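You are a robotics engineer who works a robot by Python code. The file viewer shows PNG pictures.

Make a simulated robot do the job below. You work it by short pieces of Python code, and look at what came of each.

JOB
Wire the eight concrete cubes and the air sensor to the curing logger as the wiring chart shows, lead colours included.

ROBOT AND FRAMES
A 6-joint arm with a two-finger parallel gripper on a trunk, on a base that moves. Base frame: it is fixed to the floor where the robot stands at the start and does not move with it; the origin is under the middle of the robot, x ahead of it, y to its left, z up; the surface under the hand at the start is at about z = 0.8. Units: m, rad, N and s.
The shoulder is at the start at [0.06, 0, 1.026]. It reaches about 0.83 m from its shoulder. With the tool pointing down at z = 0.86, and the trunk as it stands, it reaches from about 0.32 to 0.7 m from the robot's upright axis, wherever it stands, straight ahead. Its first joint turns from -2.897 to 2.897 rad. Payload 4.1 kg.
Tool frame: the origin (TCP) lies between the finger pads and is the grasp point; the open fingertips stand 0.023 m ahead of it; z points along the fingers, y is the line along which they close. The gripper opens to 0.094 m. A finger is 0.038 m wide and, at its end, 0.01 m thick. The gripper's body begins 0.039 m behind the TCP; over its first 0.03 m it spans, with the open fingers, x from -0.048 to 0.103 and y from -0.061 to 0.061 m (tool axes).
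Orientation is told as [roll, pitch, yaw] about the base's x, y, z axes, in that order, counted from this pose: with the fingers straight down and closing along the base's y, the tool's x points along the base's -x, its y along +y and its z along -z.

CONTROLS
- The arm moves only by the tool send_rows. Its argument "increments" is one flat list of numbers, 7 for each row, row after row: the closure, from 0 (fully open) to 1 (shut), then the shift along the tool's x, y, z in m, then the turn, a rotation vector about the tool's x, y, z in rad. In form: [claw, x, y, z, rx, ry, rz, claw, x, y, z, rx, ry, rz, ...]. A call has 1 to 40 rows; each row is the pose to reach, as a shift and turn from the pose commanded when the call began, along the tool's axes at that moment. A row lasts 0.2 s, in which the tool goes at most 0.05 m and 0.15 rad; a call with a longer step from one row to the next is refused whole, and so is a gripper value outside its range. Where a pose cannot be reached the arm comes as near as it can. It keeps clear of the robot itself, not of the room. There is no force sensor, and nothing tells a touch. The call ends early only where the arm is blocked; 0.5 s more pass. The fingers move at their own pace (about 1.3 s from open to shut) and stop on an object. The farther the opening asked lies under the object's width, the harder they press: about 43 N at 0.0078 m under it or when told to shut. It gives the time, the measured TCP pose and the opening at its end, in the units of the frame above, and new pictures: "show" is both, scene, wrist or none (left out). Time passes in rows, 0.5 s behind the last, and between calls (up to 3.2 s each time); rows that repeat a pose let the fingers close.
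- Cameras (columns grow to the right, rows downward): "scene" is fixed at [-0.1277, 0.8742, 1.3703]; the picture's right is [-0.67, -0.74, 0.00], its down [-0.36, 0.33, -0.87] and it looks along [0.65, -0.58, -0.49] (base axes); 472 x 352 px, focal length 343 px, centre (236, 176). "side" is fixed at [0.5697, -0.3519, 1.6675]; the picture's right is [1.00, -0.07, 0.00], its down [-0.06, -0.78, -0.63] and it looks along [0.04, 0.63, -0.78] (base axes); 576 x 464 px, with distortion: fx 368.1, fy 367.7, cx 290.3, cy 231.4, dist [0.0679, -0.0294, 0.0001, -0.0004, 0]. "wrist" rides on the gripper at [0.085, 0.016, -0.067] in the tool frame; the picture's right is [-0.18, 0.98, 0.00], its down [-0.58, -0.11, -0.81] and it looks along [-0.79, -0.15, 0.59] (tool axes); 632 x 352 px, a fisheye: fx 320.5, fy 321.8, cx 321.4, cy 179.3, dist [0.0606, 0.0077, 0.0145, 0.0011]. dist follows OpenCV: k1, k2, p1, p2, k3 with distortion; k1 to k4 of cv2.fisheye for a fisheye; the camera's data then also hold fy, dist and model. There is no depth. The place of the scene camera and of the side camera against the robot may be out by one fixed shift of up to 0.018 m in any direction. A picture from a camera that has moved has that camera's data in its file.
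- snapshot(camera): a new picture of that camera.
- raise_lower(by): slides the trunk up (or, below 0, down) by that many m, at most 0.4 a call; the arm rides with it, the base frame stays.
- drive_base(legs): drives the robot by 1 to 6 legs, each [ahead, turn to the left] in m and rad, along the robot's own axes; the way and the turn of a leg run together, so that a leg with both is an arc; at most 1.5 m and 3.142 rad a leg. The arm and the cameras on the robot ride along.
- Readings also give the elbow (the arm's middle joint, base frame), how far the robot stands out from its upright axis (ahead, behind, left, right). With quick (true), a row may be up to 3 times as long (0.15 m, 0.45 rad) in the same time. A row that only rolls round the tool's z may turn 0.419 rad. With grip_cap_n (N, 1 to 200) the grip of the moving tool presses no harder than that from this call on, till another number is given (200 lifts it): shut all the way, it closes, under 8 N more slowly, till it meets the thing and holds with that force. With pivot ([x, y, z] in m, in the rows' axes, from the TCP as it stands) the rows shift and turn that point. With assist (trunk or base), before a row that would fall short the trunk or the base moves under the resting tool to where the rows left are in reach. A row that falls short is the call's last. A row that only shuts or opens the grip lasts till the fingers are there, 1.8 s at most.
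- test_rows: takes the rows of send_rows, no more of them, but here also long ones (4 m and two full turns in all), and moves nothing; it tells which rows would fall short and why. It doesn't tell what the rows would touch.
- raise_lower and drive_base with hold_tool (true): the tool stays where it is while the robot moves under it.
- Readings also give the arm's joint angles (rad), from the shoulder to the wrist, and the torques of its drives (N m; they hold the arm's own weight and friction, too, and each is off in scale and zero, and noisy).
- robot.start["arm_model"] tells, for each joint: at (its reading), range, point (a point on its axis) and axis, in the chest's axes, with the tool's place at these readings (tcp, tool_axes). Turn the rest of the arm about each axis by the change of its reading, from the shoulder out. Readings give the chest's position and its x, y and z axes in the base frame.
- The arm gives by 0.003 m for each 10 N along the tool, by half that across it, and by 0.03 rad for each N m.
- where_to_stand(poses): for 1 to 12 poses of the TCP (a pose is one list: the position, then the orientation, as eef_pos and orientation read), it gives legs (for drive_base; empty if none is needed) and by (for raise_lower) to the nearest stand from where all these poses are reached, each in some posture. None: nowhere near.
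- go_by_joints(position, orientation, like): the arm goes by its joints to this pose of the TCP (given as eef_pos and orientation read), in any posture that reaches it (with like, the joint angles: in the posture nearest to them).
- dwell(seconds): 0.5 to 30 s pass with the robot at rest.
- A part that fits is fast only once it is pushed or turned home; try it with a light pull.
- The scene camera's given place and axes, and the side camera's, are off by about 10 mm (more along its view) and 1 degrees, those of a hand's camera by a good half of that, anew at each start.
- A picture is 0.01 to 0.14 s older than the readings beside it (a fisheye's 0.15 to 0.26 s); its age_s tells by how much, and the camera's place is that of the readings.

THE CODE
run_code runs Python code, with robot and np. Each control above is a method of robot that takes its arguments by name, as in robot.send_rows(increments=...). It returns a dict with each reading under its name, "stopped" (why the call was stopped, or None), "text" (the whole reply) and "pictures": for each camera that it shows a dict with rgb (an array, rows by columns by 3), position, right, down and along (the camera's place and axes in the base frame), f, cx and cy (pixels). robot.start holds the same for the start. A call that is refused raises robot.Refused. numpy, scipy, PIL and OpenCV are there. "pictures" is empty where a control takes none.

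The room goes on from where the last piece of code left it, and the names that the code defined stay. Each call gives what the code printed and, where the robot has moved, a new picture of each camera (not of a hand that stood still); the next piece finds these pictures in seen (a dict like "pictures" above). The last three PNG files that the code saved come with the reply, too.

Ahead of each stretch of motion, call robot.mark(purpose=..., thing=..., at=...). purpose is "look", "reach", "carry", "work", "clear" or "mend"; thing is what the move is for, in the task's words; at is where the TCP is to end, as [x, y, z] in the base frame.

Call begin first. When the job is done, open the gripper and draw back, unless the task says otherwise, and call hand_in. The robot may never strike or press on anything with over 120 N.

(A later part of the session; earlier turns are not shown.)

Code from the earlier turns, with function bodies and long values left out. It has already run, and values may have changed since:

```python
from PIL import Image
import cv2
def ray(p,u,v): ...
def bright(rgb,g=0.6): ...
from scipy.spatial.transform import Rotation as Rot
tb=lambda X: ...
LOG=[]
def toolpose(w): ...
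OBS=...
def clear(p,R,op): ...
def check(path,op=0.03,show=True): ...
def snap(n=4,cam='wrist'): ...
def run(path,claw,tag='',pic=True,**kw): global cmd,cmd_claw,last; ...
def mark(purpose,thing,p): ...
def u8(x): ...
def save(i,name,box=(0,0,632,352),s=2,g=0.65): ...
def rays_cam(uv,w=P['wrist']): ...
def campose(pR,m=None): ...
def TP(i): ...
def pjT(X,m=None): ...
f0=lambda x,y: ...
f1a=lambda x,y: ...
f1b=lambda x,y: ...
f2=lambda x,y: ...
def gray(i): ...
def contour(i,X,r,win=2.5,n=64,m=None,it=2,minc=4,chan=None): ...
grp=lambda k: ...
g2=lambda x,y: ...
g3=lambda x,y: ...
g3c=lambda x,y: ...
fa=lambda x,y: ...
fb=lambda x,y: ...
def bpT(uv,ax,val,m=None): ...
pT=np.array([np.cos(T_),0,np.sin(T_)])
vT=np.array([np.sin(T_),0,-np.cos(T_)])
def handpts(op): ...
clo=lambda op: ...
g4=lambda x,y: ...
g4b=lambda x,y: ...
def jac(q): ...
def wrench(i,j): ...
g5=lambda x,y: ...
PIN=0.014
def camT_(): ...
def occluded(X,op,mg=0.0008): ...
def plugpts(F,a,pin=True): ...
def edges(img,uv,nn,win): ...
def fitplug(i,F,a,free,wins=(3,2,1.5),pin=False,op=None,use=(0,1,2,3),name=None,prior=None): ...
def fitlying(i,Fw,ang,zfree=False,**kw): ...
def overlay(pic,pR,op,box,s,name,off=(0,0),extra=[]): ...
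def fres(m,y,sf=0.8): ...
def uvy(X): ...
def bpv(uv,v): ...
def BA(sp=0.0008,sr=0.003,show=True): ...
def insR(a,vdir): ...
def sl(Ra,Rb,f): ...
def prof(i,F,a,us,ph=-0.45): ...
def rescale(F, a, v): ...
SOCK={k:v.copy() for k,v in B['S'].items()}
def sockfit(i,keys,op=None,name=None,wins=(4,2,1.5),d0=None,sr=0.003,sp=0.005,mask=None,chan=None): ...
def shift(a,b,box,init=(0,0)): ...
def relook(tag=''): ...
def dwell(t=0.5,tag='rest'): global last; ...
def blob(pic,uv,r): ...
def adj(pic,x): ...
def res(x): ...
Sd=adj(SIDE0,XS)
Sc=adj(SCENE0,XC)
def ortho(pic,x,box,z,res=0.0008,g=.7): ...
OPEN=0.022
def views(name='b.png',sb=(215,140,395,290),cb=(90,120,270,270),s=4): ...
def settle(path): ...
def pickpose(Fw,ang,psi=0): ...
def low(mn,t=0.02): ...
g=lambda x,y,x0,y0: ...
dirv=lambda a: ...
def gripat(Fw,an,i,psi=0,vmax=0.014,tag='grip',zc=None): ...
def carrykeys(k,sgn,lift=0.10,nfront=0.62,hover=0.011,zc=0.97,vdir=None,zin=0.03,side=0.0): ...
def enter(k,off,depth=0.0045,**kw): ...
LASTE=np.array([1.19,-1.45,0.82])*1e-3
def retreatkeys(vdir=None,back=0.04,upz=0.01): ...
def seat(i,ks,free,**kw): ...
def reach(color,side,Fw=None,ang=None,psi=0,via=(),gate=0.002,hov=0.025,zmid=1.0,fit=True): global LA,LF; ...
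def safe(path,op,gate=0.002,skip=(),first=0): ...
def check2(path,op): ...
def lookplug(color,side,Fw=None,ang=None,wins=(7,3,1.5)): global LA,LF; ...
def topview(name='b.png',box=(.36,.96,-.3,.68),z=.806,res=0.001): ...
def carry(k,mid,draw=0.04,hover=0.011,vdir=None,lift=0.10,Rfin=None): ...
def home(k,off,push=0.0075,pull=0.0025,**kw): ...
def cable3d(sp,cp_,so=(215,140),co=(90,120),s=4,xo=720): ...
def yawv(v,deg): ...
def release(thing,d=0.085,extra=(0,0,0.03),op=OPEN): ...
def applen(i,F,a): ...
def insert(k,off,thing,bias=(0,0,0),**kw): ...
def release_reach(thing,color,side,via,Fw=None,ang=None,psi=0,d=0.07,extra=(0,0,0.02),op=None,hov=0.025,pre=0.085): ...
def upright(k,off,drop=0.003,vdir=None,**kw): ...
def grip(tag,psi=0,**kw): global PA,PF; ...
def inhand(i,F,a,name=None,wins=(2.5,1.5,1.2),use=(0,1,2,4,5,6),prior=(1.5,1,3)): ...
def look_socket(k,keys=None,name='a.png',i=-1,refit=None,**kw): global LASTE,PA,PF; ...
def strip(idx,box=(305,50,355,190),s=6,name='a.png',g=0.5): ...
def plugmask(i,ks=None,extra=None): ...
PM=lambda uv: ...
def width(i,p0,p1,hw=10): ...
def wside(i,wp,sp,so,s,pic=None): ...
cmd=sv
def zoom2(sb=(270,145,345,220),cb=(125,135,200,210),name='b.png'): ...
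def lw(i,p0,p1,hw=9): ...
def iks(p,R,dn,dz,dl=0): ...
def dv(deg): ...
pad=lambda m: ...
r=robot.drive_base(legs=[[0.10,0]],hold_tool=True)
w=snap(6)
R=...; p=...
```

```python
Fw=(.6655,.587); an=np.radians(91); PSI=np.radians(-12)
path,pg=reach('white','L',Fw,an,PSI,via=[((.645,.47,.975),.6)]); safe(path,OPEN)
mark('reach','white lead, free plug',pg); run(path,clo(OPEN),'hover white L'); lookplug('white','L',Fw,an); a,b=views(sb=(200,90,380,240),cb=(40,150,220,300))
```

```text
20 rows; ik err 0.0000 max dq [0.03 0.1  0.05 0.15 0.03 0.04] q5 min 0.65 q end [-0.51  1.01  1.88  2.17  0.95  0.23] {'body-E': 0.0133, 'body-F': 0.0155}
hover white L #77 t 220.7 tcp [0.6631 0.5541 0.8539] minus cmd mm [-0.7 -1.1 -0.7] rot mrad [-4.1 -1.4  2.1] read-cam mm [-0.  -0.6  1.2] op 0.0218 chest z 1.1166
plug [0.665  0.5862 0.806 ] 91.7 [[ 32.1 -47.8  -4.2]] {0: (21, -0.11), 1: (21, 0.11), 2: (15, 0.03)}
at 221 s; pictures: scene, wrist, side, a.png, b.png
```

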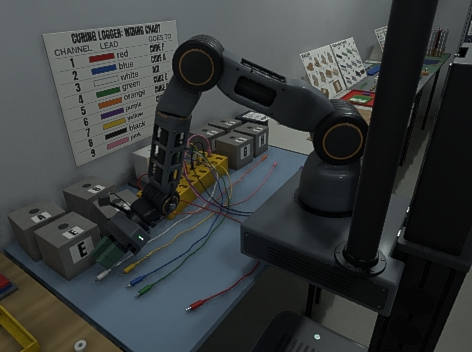

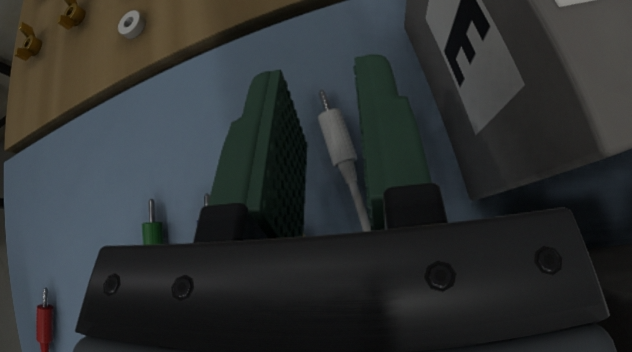

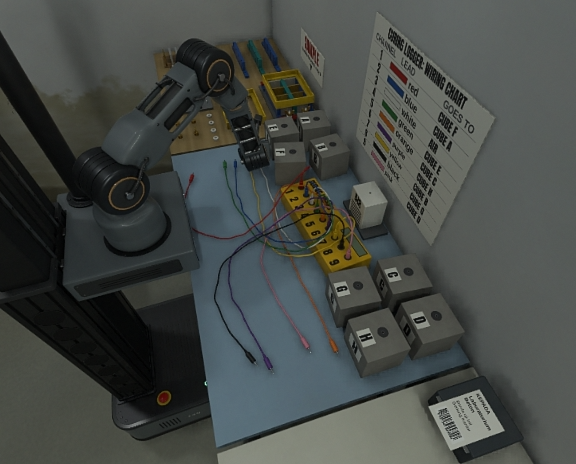

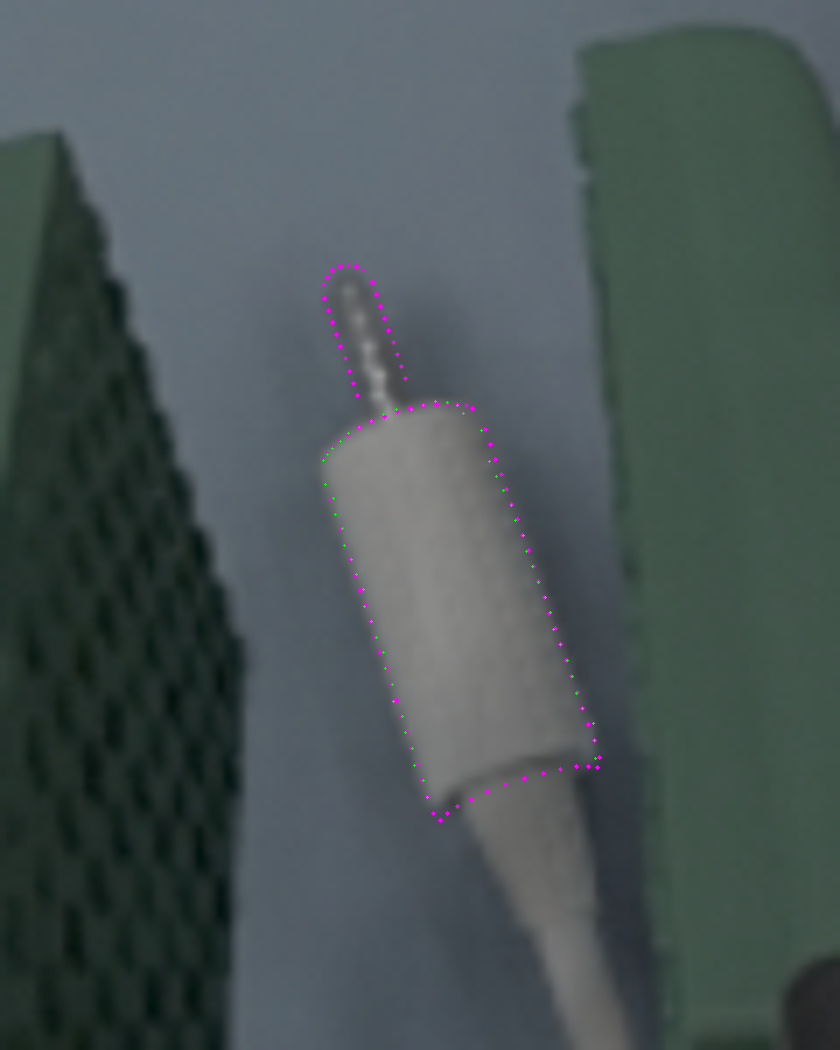

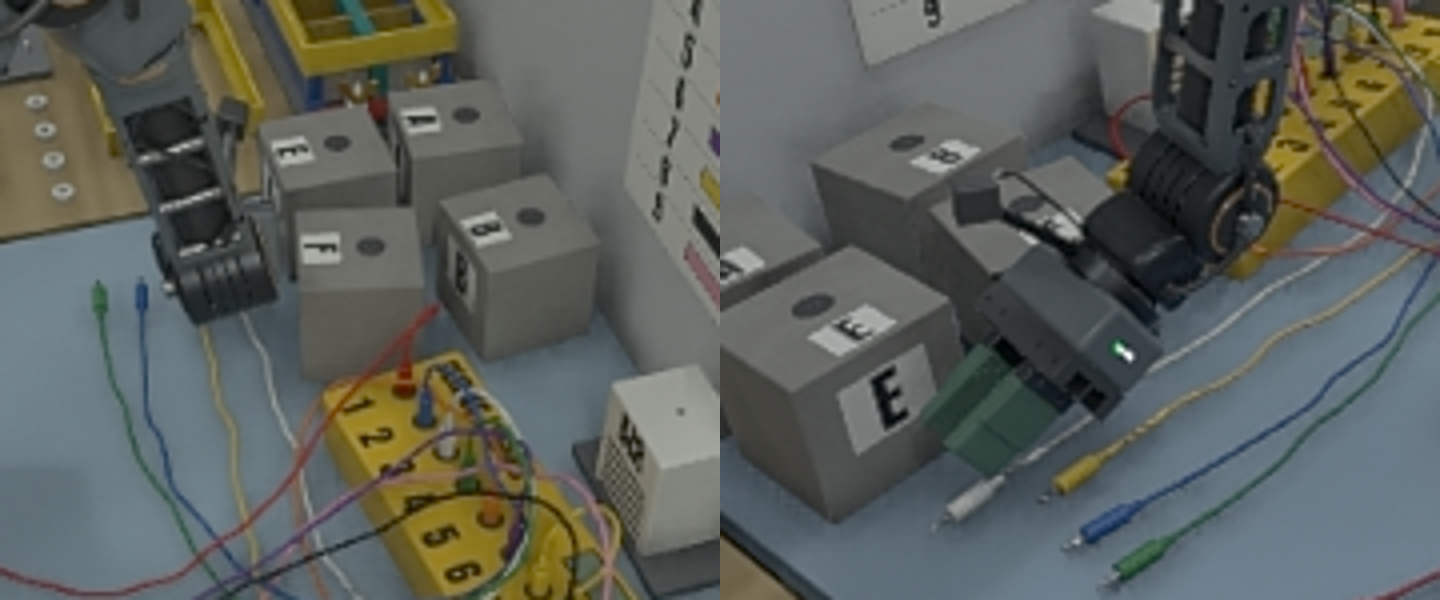

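```python
grip('grip white L',PSI)
a=snap(12,'side'); b=snap(12,'scene')
ims=[np.array(Image.fromarray(bright(p['rgb'],.9)).crop(bx).resize((780,780),Image.BICUBIC)) for p,bx in((a,(340,178,400,238)),(b,(125,135,185,195)))]
Image.fromarray(np.hstack(ims)).save('b.png'); save(71,'c.png',(90,40,230,180),7,g=.6); print(SOCK['air'])
```

```text
grip white L #78 t 222.5 tcp [0.6655 0.5536 0.8278] minus cmd mm [ 1.1 -2.   0. ] rot mrad [-5.2  0.7  0.4] read-cam mm [-0.5  1.5 -0.6] op 0.0102 chest z 1.1166
tq [  0.46 -17.11  -0.08  -3.41   0.17   0.87  -0.03] before [  0.11 -16.78  -0.14  -3.49   0.28   0.93  -0.05]
v -21.8
plug front u,v,y [ 33.72 -21.83   0.03] skew deg -1.24 tip [ 47.72 -21.83  -0.28] {1: (8, 0.06), 2: (6, -0.03), 4: (1, 0.02), 5: (2, -0.87)}
[0.91370227 0.1795466  0.90972453]
at 223 s; pictures: scene, wrist, side, a.png, b.png, c.png
```

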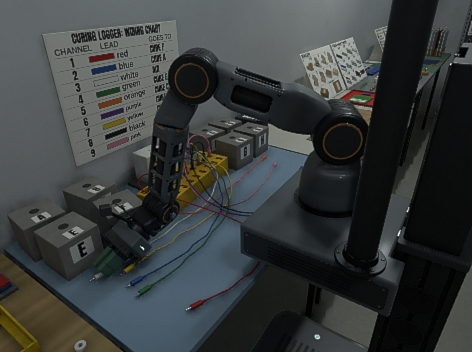

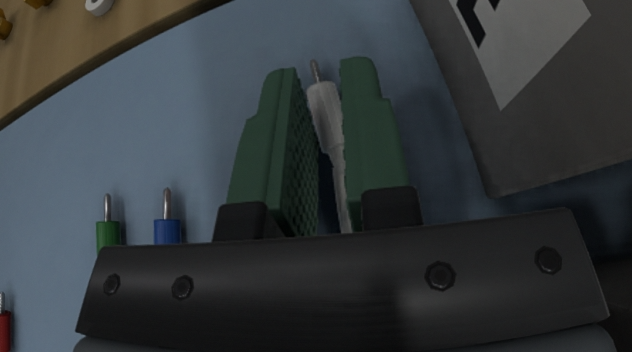

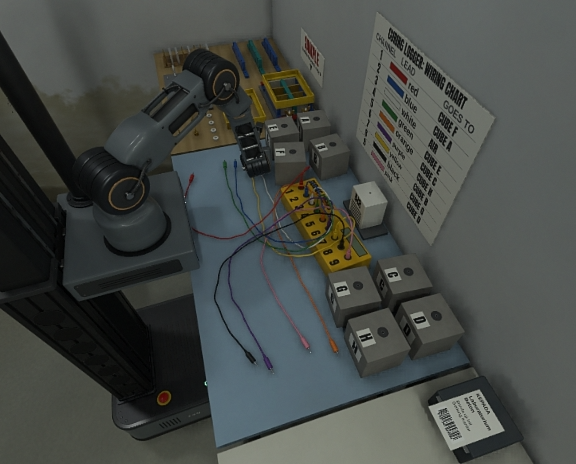

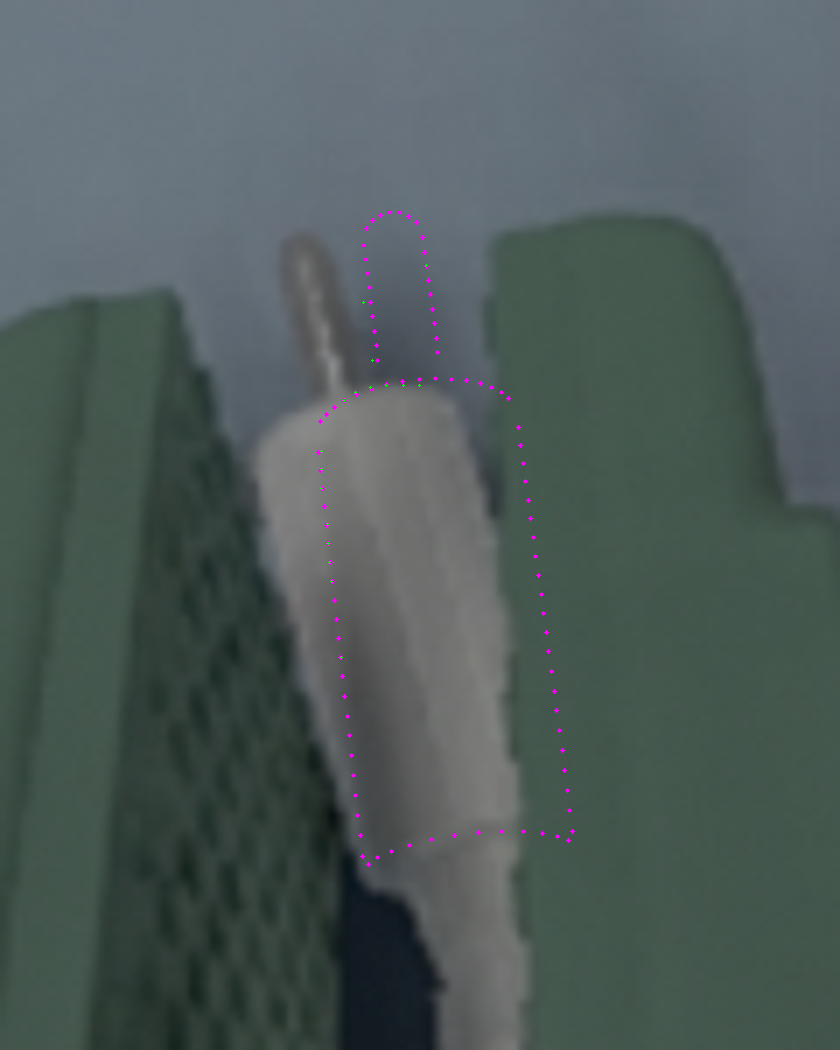

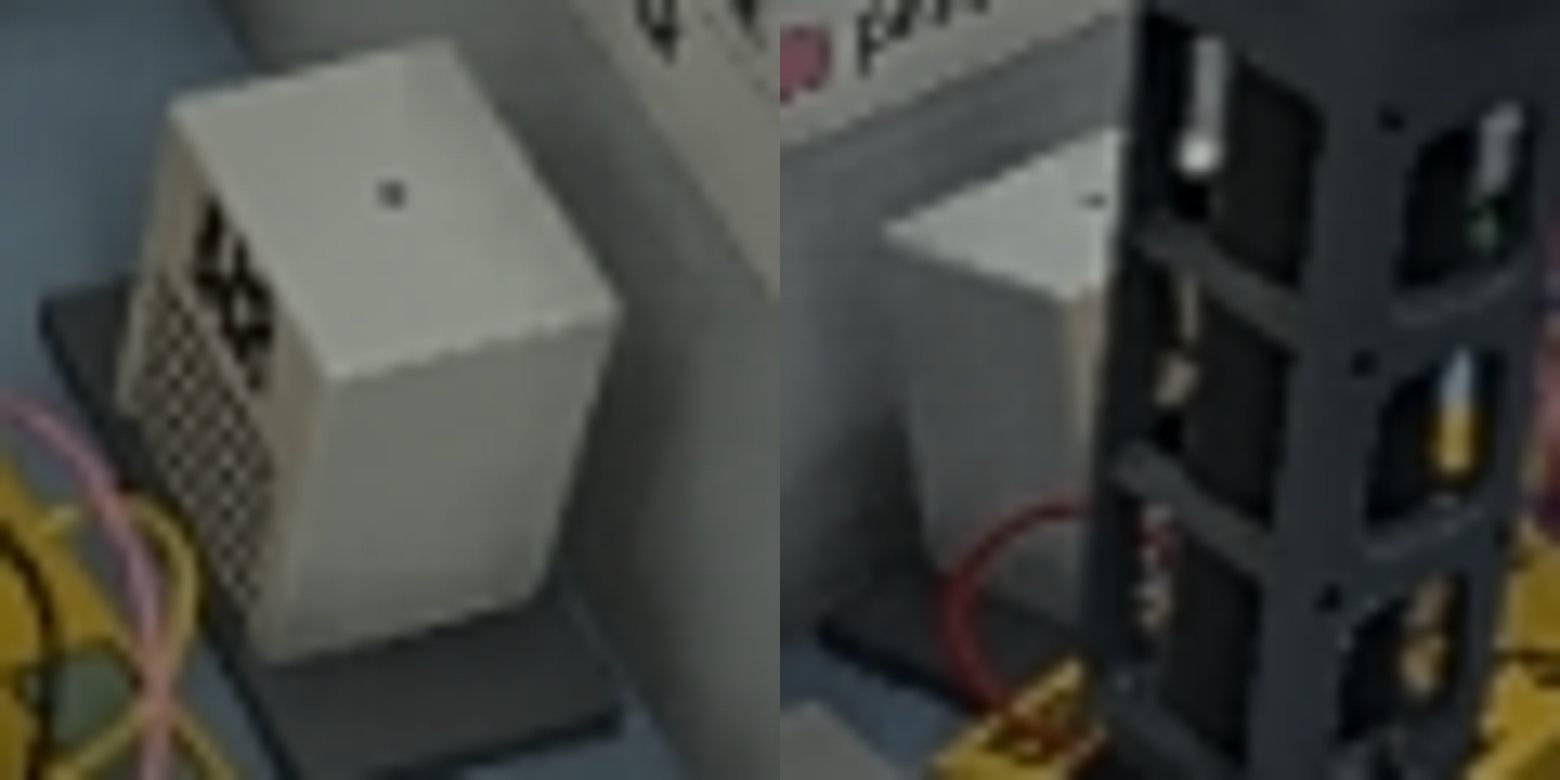

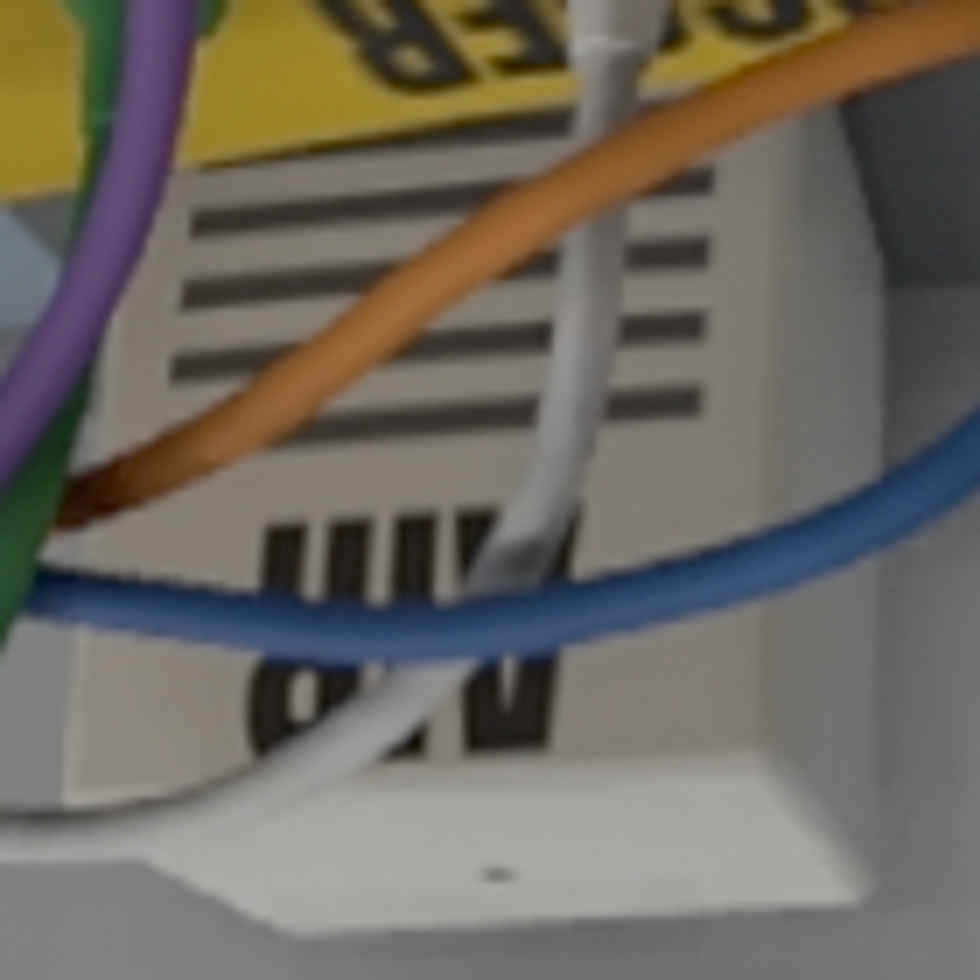

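```python
def tri3(rays):
    A=np.zeros((3,3));b=np.zeros(3)
    for o,d,w in rays: d=d/np.linalg.norm(d); M=(np.eye(3)-np.outer(d,d))*w; A+=M;b+=M@o
    X=np.linalg.solve(A,b); return X,[round(float(np.linalg.norm(np.cross(X-o,d/np.linalg.norm(d))))*1e3,1) for o,d,w in rays]
def fr(cam,u,v,w=1): o,d=ray(cam,u,v); return tb(o),tb(d),w
def wr(i,u,v,w=1,pose=None,dp=(0.0013,0,-0.0008)):
    p,R=TP(i) if pose is None else pose; o,Rc=campose((p+(np.array(dp) if pose is None else 0),R)); return o,Rc@rays_cam(np.array([[u,v]],float))[0],w
print(tri3([fr(Sd,369.58,192.35),fr(Sc,148.65,149.96),wr(71,160.6,164.4)]))
print(tri3([fr(Sd,369.58,192.35),wr(71,160.6,164.4)]))
print(tri3([fr(Sd,340+168/13-.5,178+105/13-.5),wr(71,90+765/7-.5,40+750/7-.5)]),tri3([fr(Sd,340+328/13-.5,178+380/13-.5),wr(71,90+62/7-.5,40+808/7-.5)]),tri3([fr(Sd,340+448/13-.5,178+35/13-.5),wr(71,90+872/7-.5,40+900/7-.5)]),tri3([fr(Sd,340+622/13-.5,178+305/13-.5),wr(71,90+285/7-.5,40+938/7-.5)]))
PA=pT.copy(); PF=0.0337*pT-0.0218*vT
for f in (-45,-30,0,30,45):
    Ri=insR(pT,-dv(f)); p=SOCK['air']-Ri@PF; q,e=iks(p,Ri,0,0); print(f,low(clear(p,Ri,0.011),.04),round(e,4),q.round(2),'cam',campose((p,Ri))[0].round(3))
```

```text
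(array([0.91427987, 0.18108444, 0.90939176]), [0.1, 0.2, 0.3])
(array([0.91444689, 0.18117918, 0.90935554]), [0.2, 0.2])
(array([0.8805981 , 0.22436465, 0.90580488]), [0.3, 0.3]) (array([0.88012375, 0.13731024, 0.9062346 ]), [0.9, 0.9]) (array([0.94894759, 0.2244706 , 0.9076935 ]), [0.0, 0.0]) (array([0.94796415, 0.13640572, 0.90810009]), [0.5, 0.5])
-45 {'fing-air': 0.0033, 'body-wall': 0.0348} 0.0 [-0.08  0.91  1.32 -0.59  0.68  1.3 ] cam [0.84  0.271 0.967]
-30 {'fing-air': 0.0033} 0.0 [-0.04  0.86  1.42 -0.53  0.52  1.  ] cam [0.819 0.249 0.967]
0 {'fing-air': 0.0033} 0.0 [ 0.06  0.82  1.5   0.05  0.35 -0.08] cam [0.797 0.192 0.967]
30 {'fing-air': 0.0033} 0.0 [ 0.15  0.87  1.4   0.55  0.56 -1.08] cam [0.806 0.132 0.967]
45 {'fing-air': 0.0033, 'body-wall': 0.0348} 0.0 [ 0.18  0.93  1.29  0.59  0.73 -1.36] cam [0.822 0.106 0.967]
at 223 s; pictures: none, as the robot has not moved
```

```python
SOCK['air']=np.array([.9143,.1811,.9090]); OBS['air']=(.914,.181,.034,.044,.909,0)
path,ph=carry('air',[((.69,.48,.99),.42),((.79,.31,1.025),.8),((.895,.20,.99),1),((.913,.182,.945),1)],draw=0.015,hover=0.012,vdir=-dv(42),lift=0.11)
safe(path,0.011,first=1); check(path,0.011)
mark('carry','white lead, plug to the air sensor',ph-[0,0,.026]); run(path,1.0,'hover air')
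F_,a_=inhand(-1,PF,PA,'a.png',wins=(5,2.5,1.2)); a,b=views(sb=(240,140,420,290),cb=(90,100,270,250)); save(-1,'c.png',(180,0,480,170),4.5,g=.8)
```

```text
[[0.674, 0.606, 0.817], [0.67, 0.613, 0.892], [0.67, 0.587, 0.944], [0.684, 0.504, 0.983], [0.706, 0.438, 1.003], [0.74, 0.379, 1.018], [0.785, 0.317, 1.025], [0.842, 0.252, 1.015], [0.904, 0.19, 0.975], [0.914, 0.181, 0.927]]
29 {'body-E': 0.0117, 'body-F': 0.0108}
30 rows; ik err 0.0000 max dq [0.05 0.1  0.08 0.14 0.05 0.15] q5 min 0.73 q end [ 0.17  0.87  1.31  0.56  0.73 -1.27] {'fing-table': 0.0104, 'body-E': 0.0117, 'body-F': 0.0108, 'body-table': 0.0202}
hover air #79 t 228.7 tcp [0.8972 0.1664 0.9688] minus cmd mm [-0.9 -0.1  0.1] rot mrad [ 0.4  7.  -2.8] read-cam mm [-2.4 -1.7  0. ] op 0.01 chest z 1.1166
plug front u,v,y [ 34.81 -21.8    0.35] skew deg 0.29 tip [ 48.81 -21.8    0.42] {1: (8, 0.03), 2: (9, 0.11), 5: (9, -0.01), 6: (7, -0.14)}
at 230 s; pictures: scene, wrist, side, a.png, b.png, c.png
```

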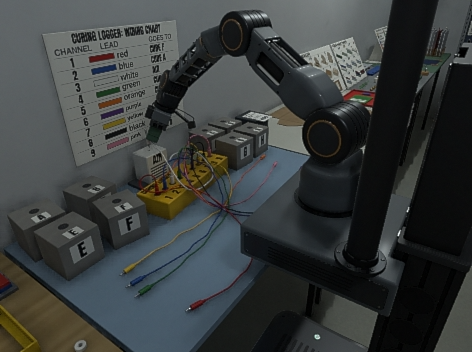

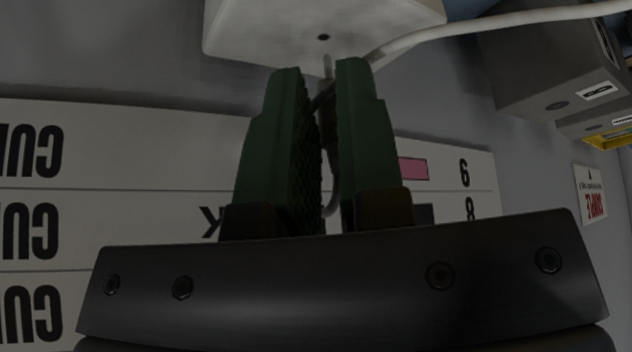

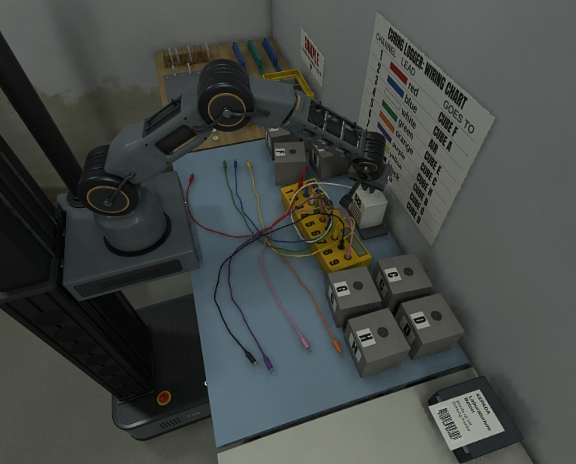

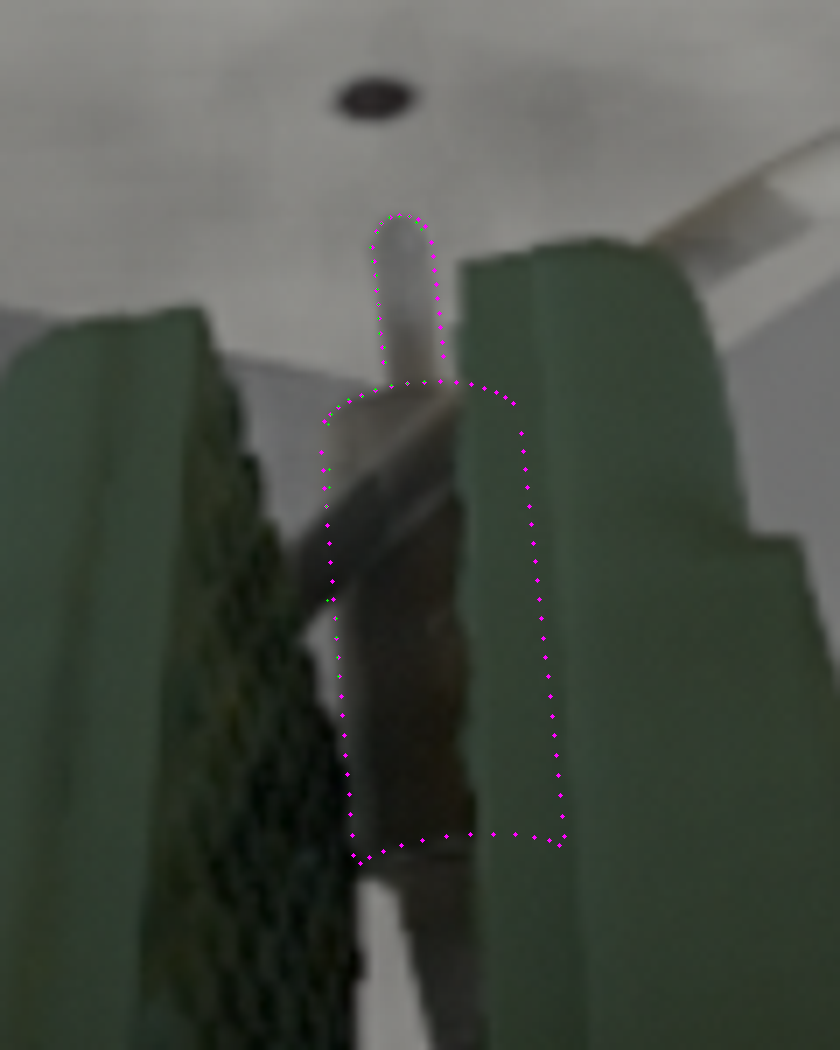

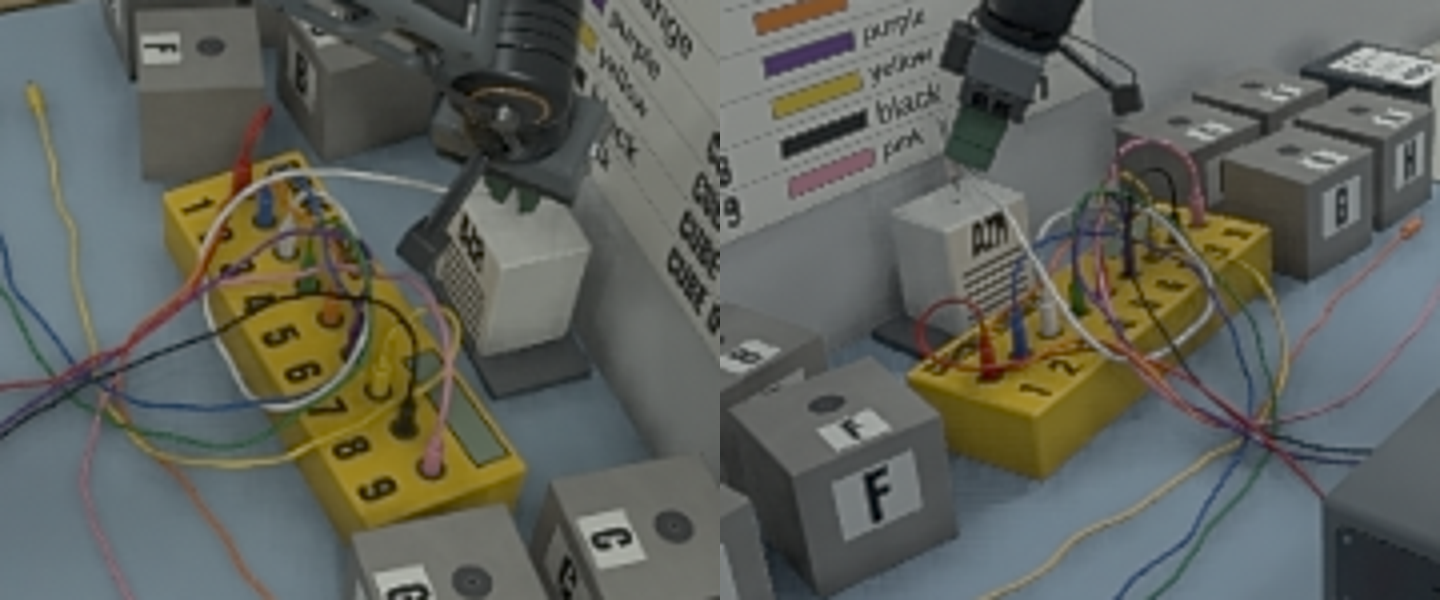

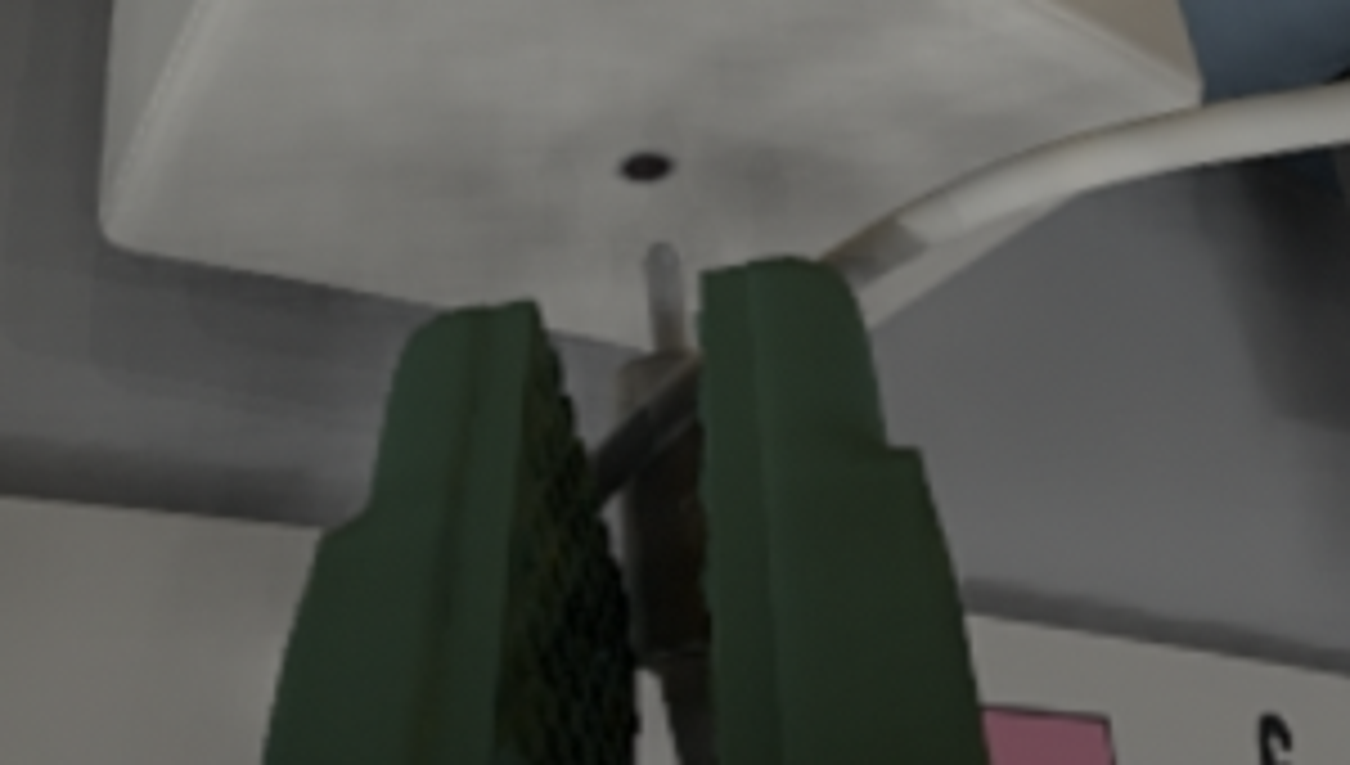

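```python
PF,PA=F_.copy(),pT.copy()
def holepx(i,guess,r=9):
    g=LOG[i]['pic']['rgb'].mean(2); x,y=int(guess[0]),int(guess[1]); w=g[y-r+3:y+r-2,x-r:x+r+1]; bg=np.percentile(w,75); m=np.clip(bg-w-0.15*(bg-w.min()),0,None)
    yy,xx=np.mgrid[y-r+3:y+r-2,x-r:x+r+1]; return np.array([(m*xx).sum(),(m*yy).sum()])/m.sum()
def look_hole(k,uv,i=-1,dz=-0.0007):
    global LASTE
    i=i%len(LOG); p,R=TP(i); c=LOG[i]['cmd']; R=sl(c[1],R,.5); z=(p[2]+LOG[i]['pos'][2]+c[0][2])/3+dz; p=np.array([p[0],p[1],z])
    o,Rc=campose((p,R)); d=Rc@rays_cam(np.array([uv],float))[0]; X=o+d*(SOCK[k][2]-o[2])/d[2]; off=X-p-R@(PF+PIN*PA); LASTE=p-c[0]
    print('hole px',np.round(uv,2),'X',X.round(4),'socket-tip',(off*1e3).round(2),'tool u,v,y',(uvy(R.T@off)[0]*1e3).round(2),'ray',(d/-d[2]).round(2),'pose-cmd',(LASTE*1e3).round(1)); return off
uv=holepx(79,(323,37)); off=look_hole('air',uv); print(LOG[79]['pos'],LOG[79]['tq'])
p,R=sockfit(79,['B','A'],wins=(4,2,1.5),sp=0.0012,sr=0.003); print(p-cmd[0])
```

```text
hole px [323.34  36.72] X [0.915 0.182 0.909] socket-tip [  1.97   0.74 -10.2 ] tool u,v,y [10.19 -1.98 -0.79] ray [ 1.17  0.84 -1.  ] pose-cmd [-0.9 -0.1 -0.6]
[0.8319 0.3685 0.9688] [  0.28 -19.78  -0.19  -7.31   0.36  -0.38   0.01]
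 sockfit #79 d [-1.  -1.1 -0.3 -1.5  1.2 -4.4] {'B': (72, 0.08), 'A': (72, 0.15)}
[-0.00188949 -0.00124913 -0.0001928 ]
at 230 s; pictures: none, as the robot has not moved
```

```python
def feed(k,off,depth=0.0038):
    t0=cmd[0].copy(); R_=cmd[1]; lat=np.array([off[0],off[1],0]); z=off[2]
    run([(t0+lat*.8+[0,0,z*.35],R_),(t0+lat+[0,0,z*.75],R_),(t0+lat+[0,0,z-depth*.3],R_),(t0+lat+[0,0,z-depth*.9],R_),(t0+lat+[0,0,z-depth],R_)],1.0,'enter '+k)
def show(i=-1,name='a.png',box=(280,30,370,110),s=12,g=.8):
    im=np.array(Image.fromarray(bright(np.clip(LOG[i]['pic']['rgb'],0,255),g)).crop(box).resize(((box[2]-box[0])*s,(box[3]-box[1])*s),Image.BICUBIC))
    for q in pjT(plugpts(PF,PA)[0]): cv2.circle(im,tuple(((q-box[:2]+.5)*s).astype(int).tolist()),1,(0,255,255),-1)
    Image.fromarray(im).save(name)
o=np.array([.0013,.00026,-.0098]); mark('work','white plug into the air sensor',cmd[0]+o-[0,0,.014]); feed('air',o); show(); print(LOG[-1]['tq'],pjT(np.array([PF+PA*d for d in (0,.004,.008,.010,.012,.014)])).round(1))
```

```text
enter air #80 t 231.4 tcp [0.8974 0.1664 0.9559] minus cmd mm [-2.  -0.4  0.8] rot mrad [ 1.   7.  -2.6] read-cam mm [ 1.  -1.5  0.3] op 0.01 chest z 1.1166
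[  0.93 -18.74  -0.17  -7.58   0.24  -0.4    0.03] [[329.5  83.8]
 [328.6  75. ]
 [327.8  66.4]
 [327.3  62.2]
 [326.9  58. ]
 [326.5  53.9]]
at 231 s; pictures: scene, wrist, side, a.png
```

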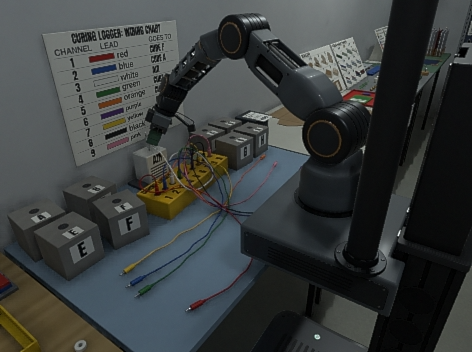

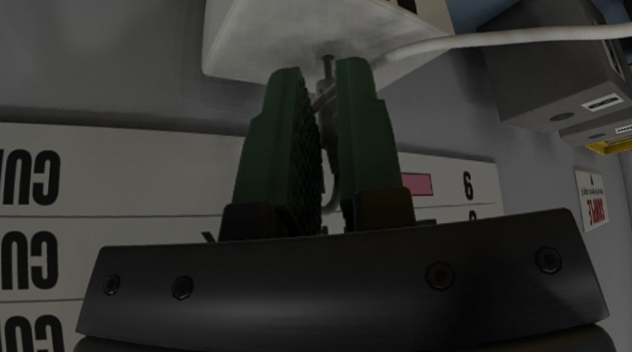

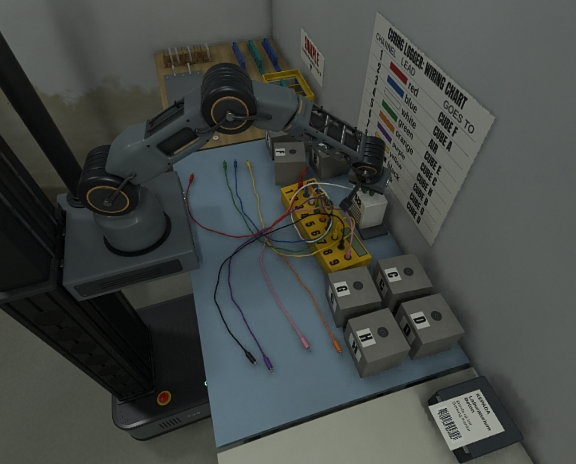

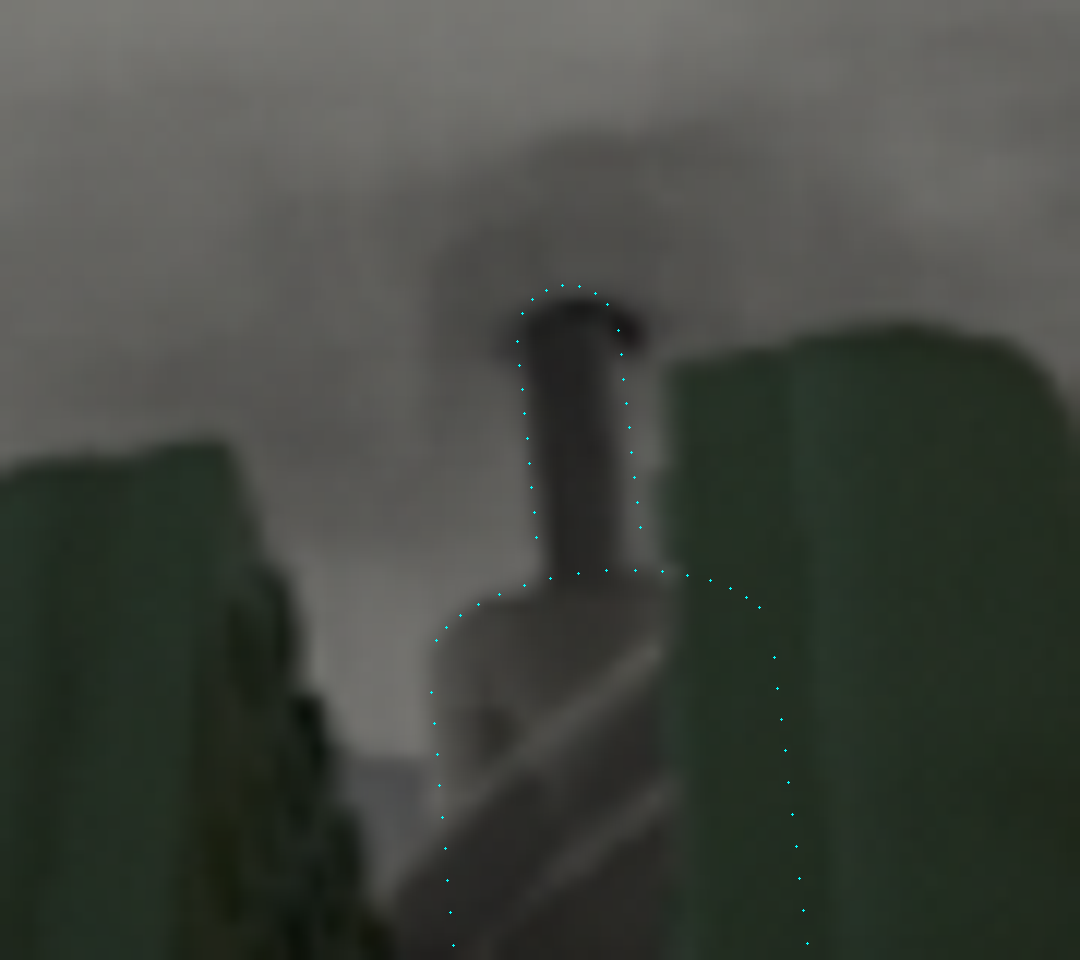

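```python
def press(k,zs,lat=(0,0),push=0.0075,pull=0.0025):
    t0=cmd[0].copy(); R_=cmd[1]; lat=np.array([lat[0],lat[1],0])
    zz=list(np.linspace(0,zs-push,5)[1:])+[zs-push,zs-push,zs-push*.35,zs+pull*.85,zs+pull]
    run([(t0+lat+[0,0,z],R_) for z in zz],1.0,'home+pull '+k)
a0=snap(8,'side'); b0=snap(8,'scene')
press('air',-0.0119,lat=(0.0002,0.0003)); show(); print(LOG[-1]['tq']); F_,a_=inhand(-1,PF,PA,wins=(2.5,1.5,1.2),use=(0,1,2))
for i in (79,80,81):
    p,R=sockfit(i,['B','A'],wins=(4,2,1.5),sp=0.003,sr=0.003); print(i,(p-LOG[i]['cmd'][0])*1e3)
a=snap(8,'side'); b=snap(8,'scene')
ims=[np.array(Image.fromarray(bright(p['rgb'],.8)).crop(bx).resize((600,600),Image.BICUBIC)) for p,bx in((a0,(335,178,400,243)),(a,(335,178,400,243)),(b0,(120,125,185,190)),(b,(120,125,185,190)))]
Image.fromarray(np.vstack([np.hstack(ims[:2]),np.hstack(ims[2:])])).save('b.png')
```

```text
home+pull air #81 t 233.5 tcp [0.8988 0.1664 0.9448] minus cmd mm [-0.8 -0.7 -0.9] rot mrad [0.2 3.5 0.2] read-cam mm [-1.7 -1.7 -0.1] op 0.01 chest z 1.1164
[  1.57 -22.04  -0.06  -9.14   0.27  -0.58   0.03]
plug front u,v,y [ 34.95 -21.8    0.17] skew deg 0.07 tip [ 48.95 -21.8    0.19] {1: (3, 0.02), 2: (3, -0.05)}
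 sockfit #79 d [-1.7 -2.6  0.4 -2.5  1.2 -5.5] {'B': (72, 0.07), 'A': (72, 0.15)}
79 [-2.58175539 -2.75448564  0.53164158]
 sockfit #80 d [ 0.7 -2.5  1.8 -3.4  0.5 -2.1] {'B': (72, 0.08), 'A': (71, 0.16)}
80 [-1.23622591 -2.8765941   2.64280892]
 sockfit #81 d [ 0.8  1.8 -1.   1.3  0.2  0. ] {'B': (72, 0.1), 'A': (72, 0.21)}
81 [ 0.0347555   1.07265778 -1.95696029]
at 234 s; pictures: scene, wrist, side, a.png, b.png
```

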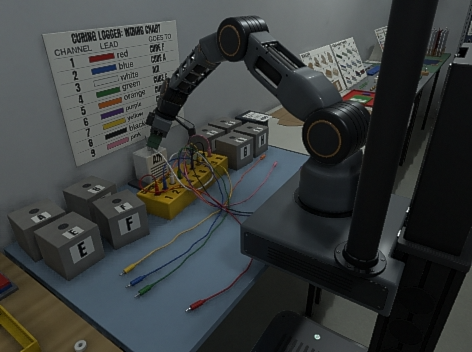

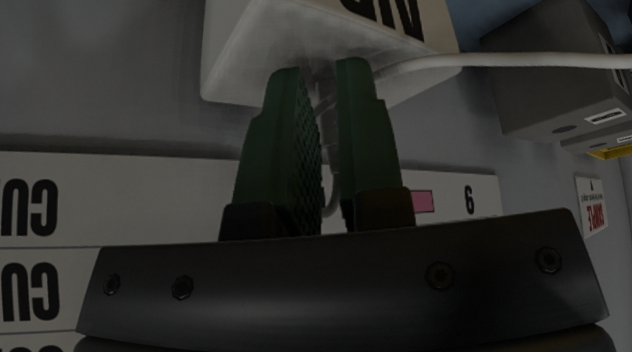

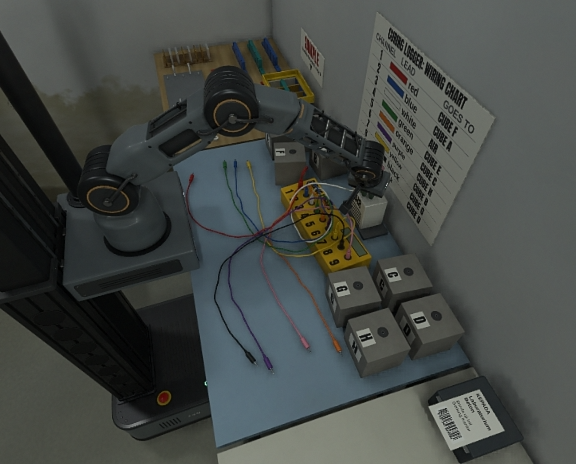

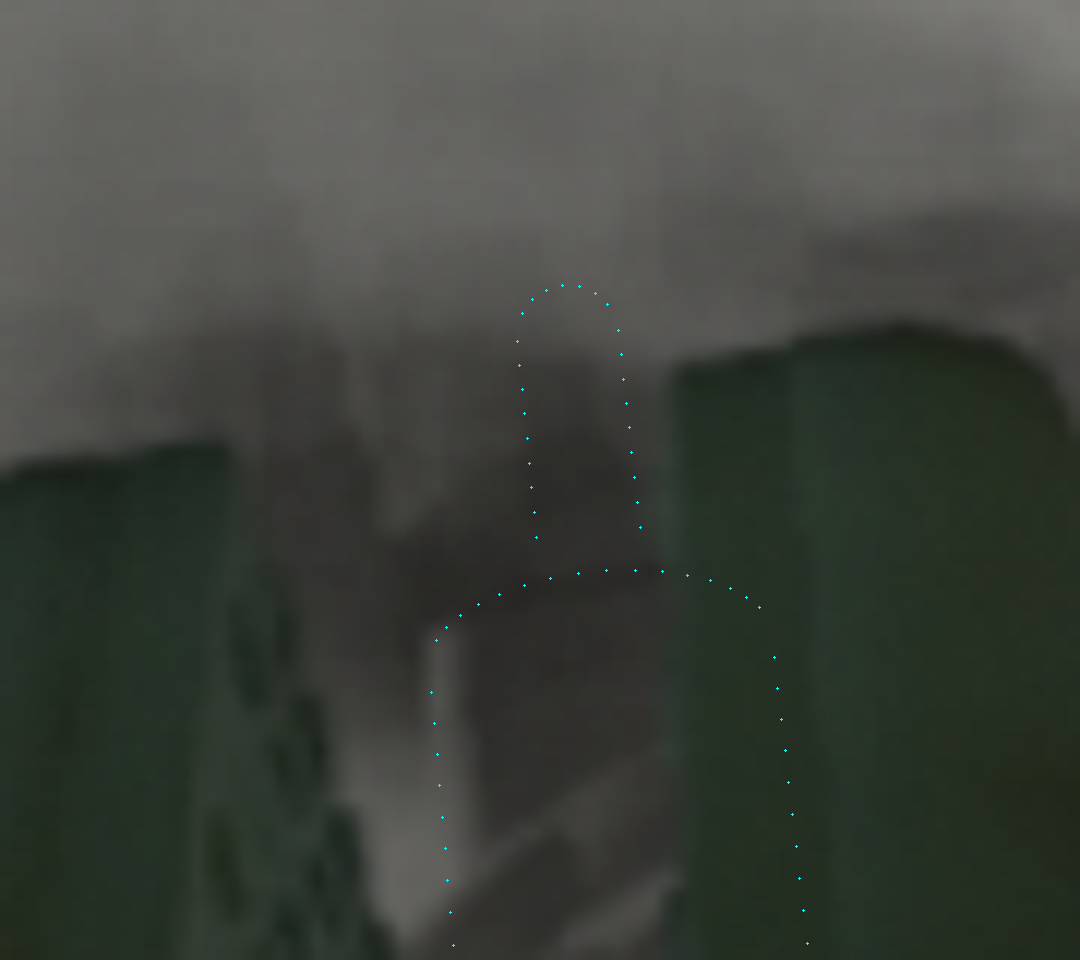

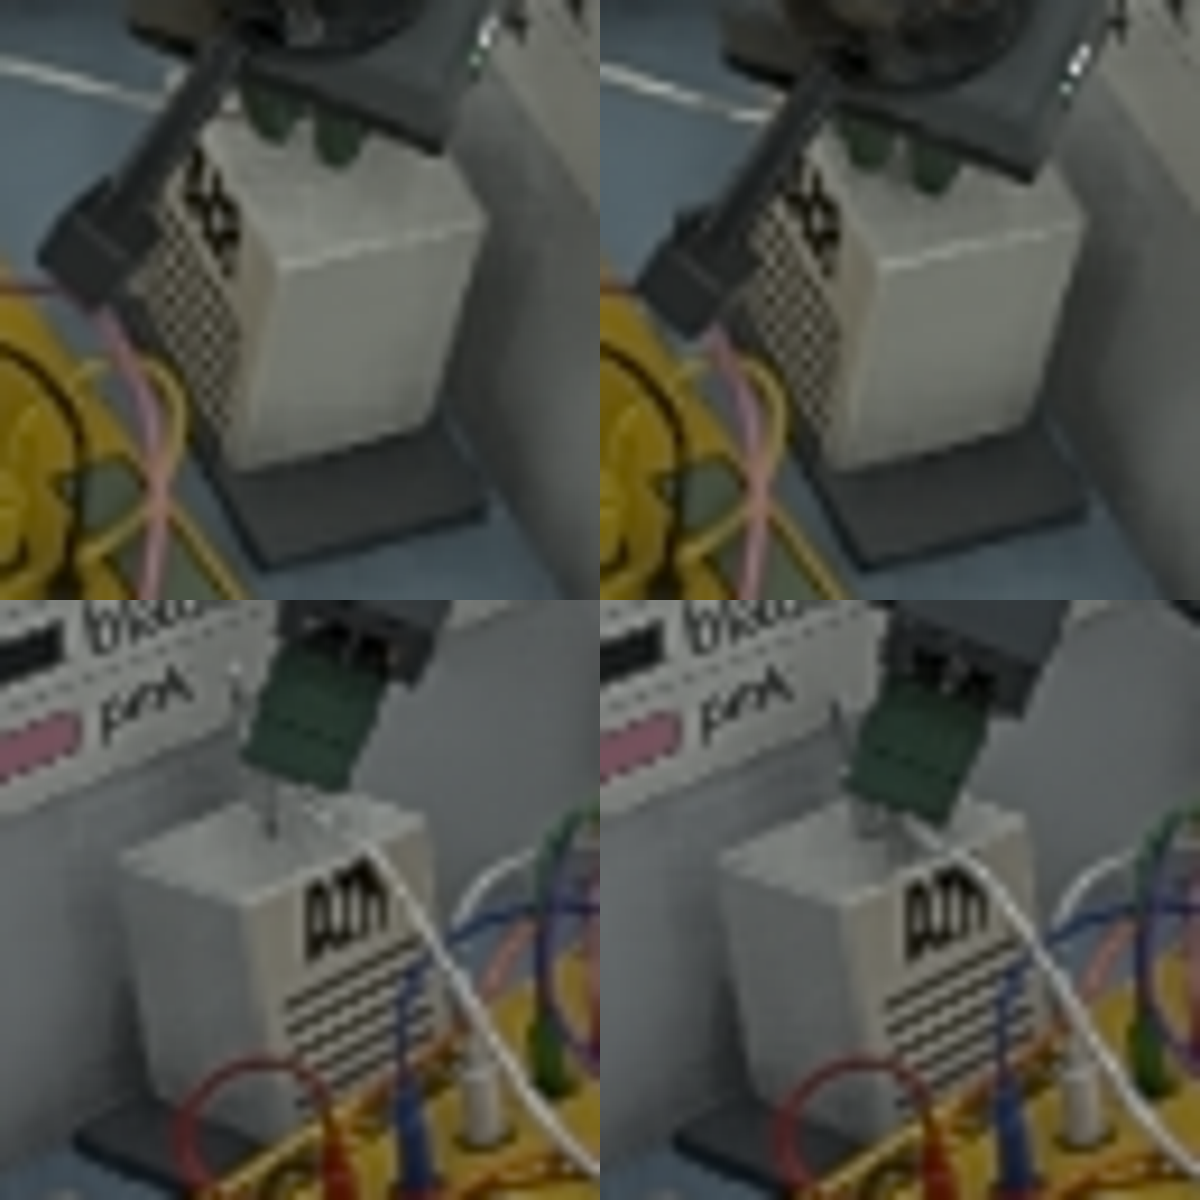

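```python
ims=[]
for i in (79,80,81):
    g=bright(np.clip(LOG[i]['pic']['rgb'],0,255),.8)
    ims.append(np.hstack([np.array(Image.fromarray(g).crop(bx).resize((800,440),Image.BICUBIC)) for bx in ((180,{79:25,80:45,81:70}[i],260,{79:69,80:89,81:114}[i]),(400,{79:0,80:15,81:40}[i],480,{79:44,80:59,81:84}[i]))]))
Image.fromarray(np.vstack(ims)).save('a.png')
```

```text
at 234 s; pictures: a.png
```

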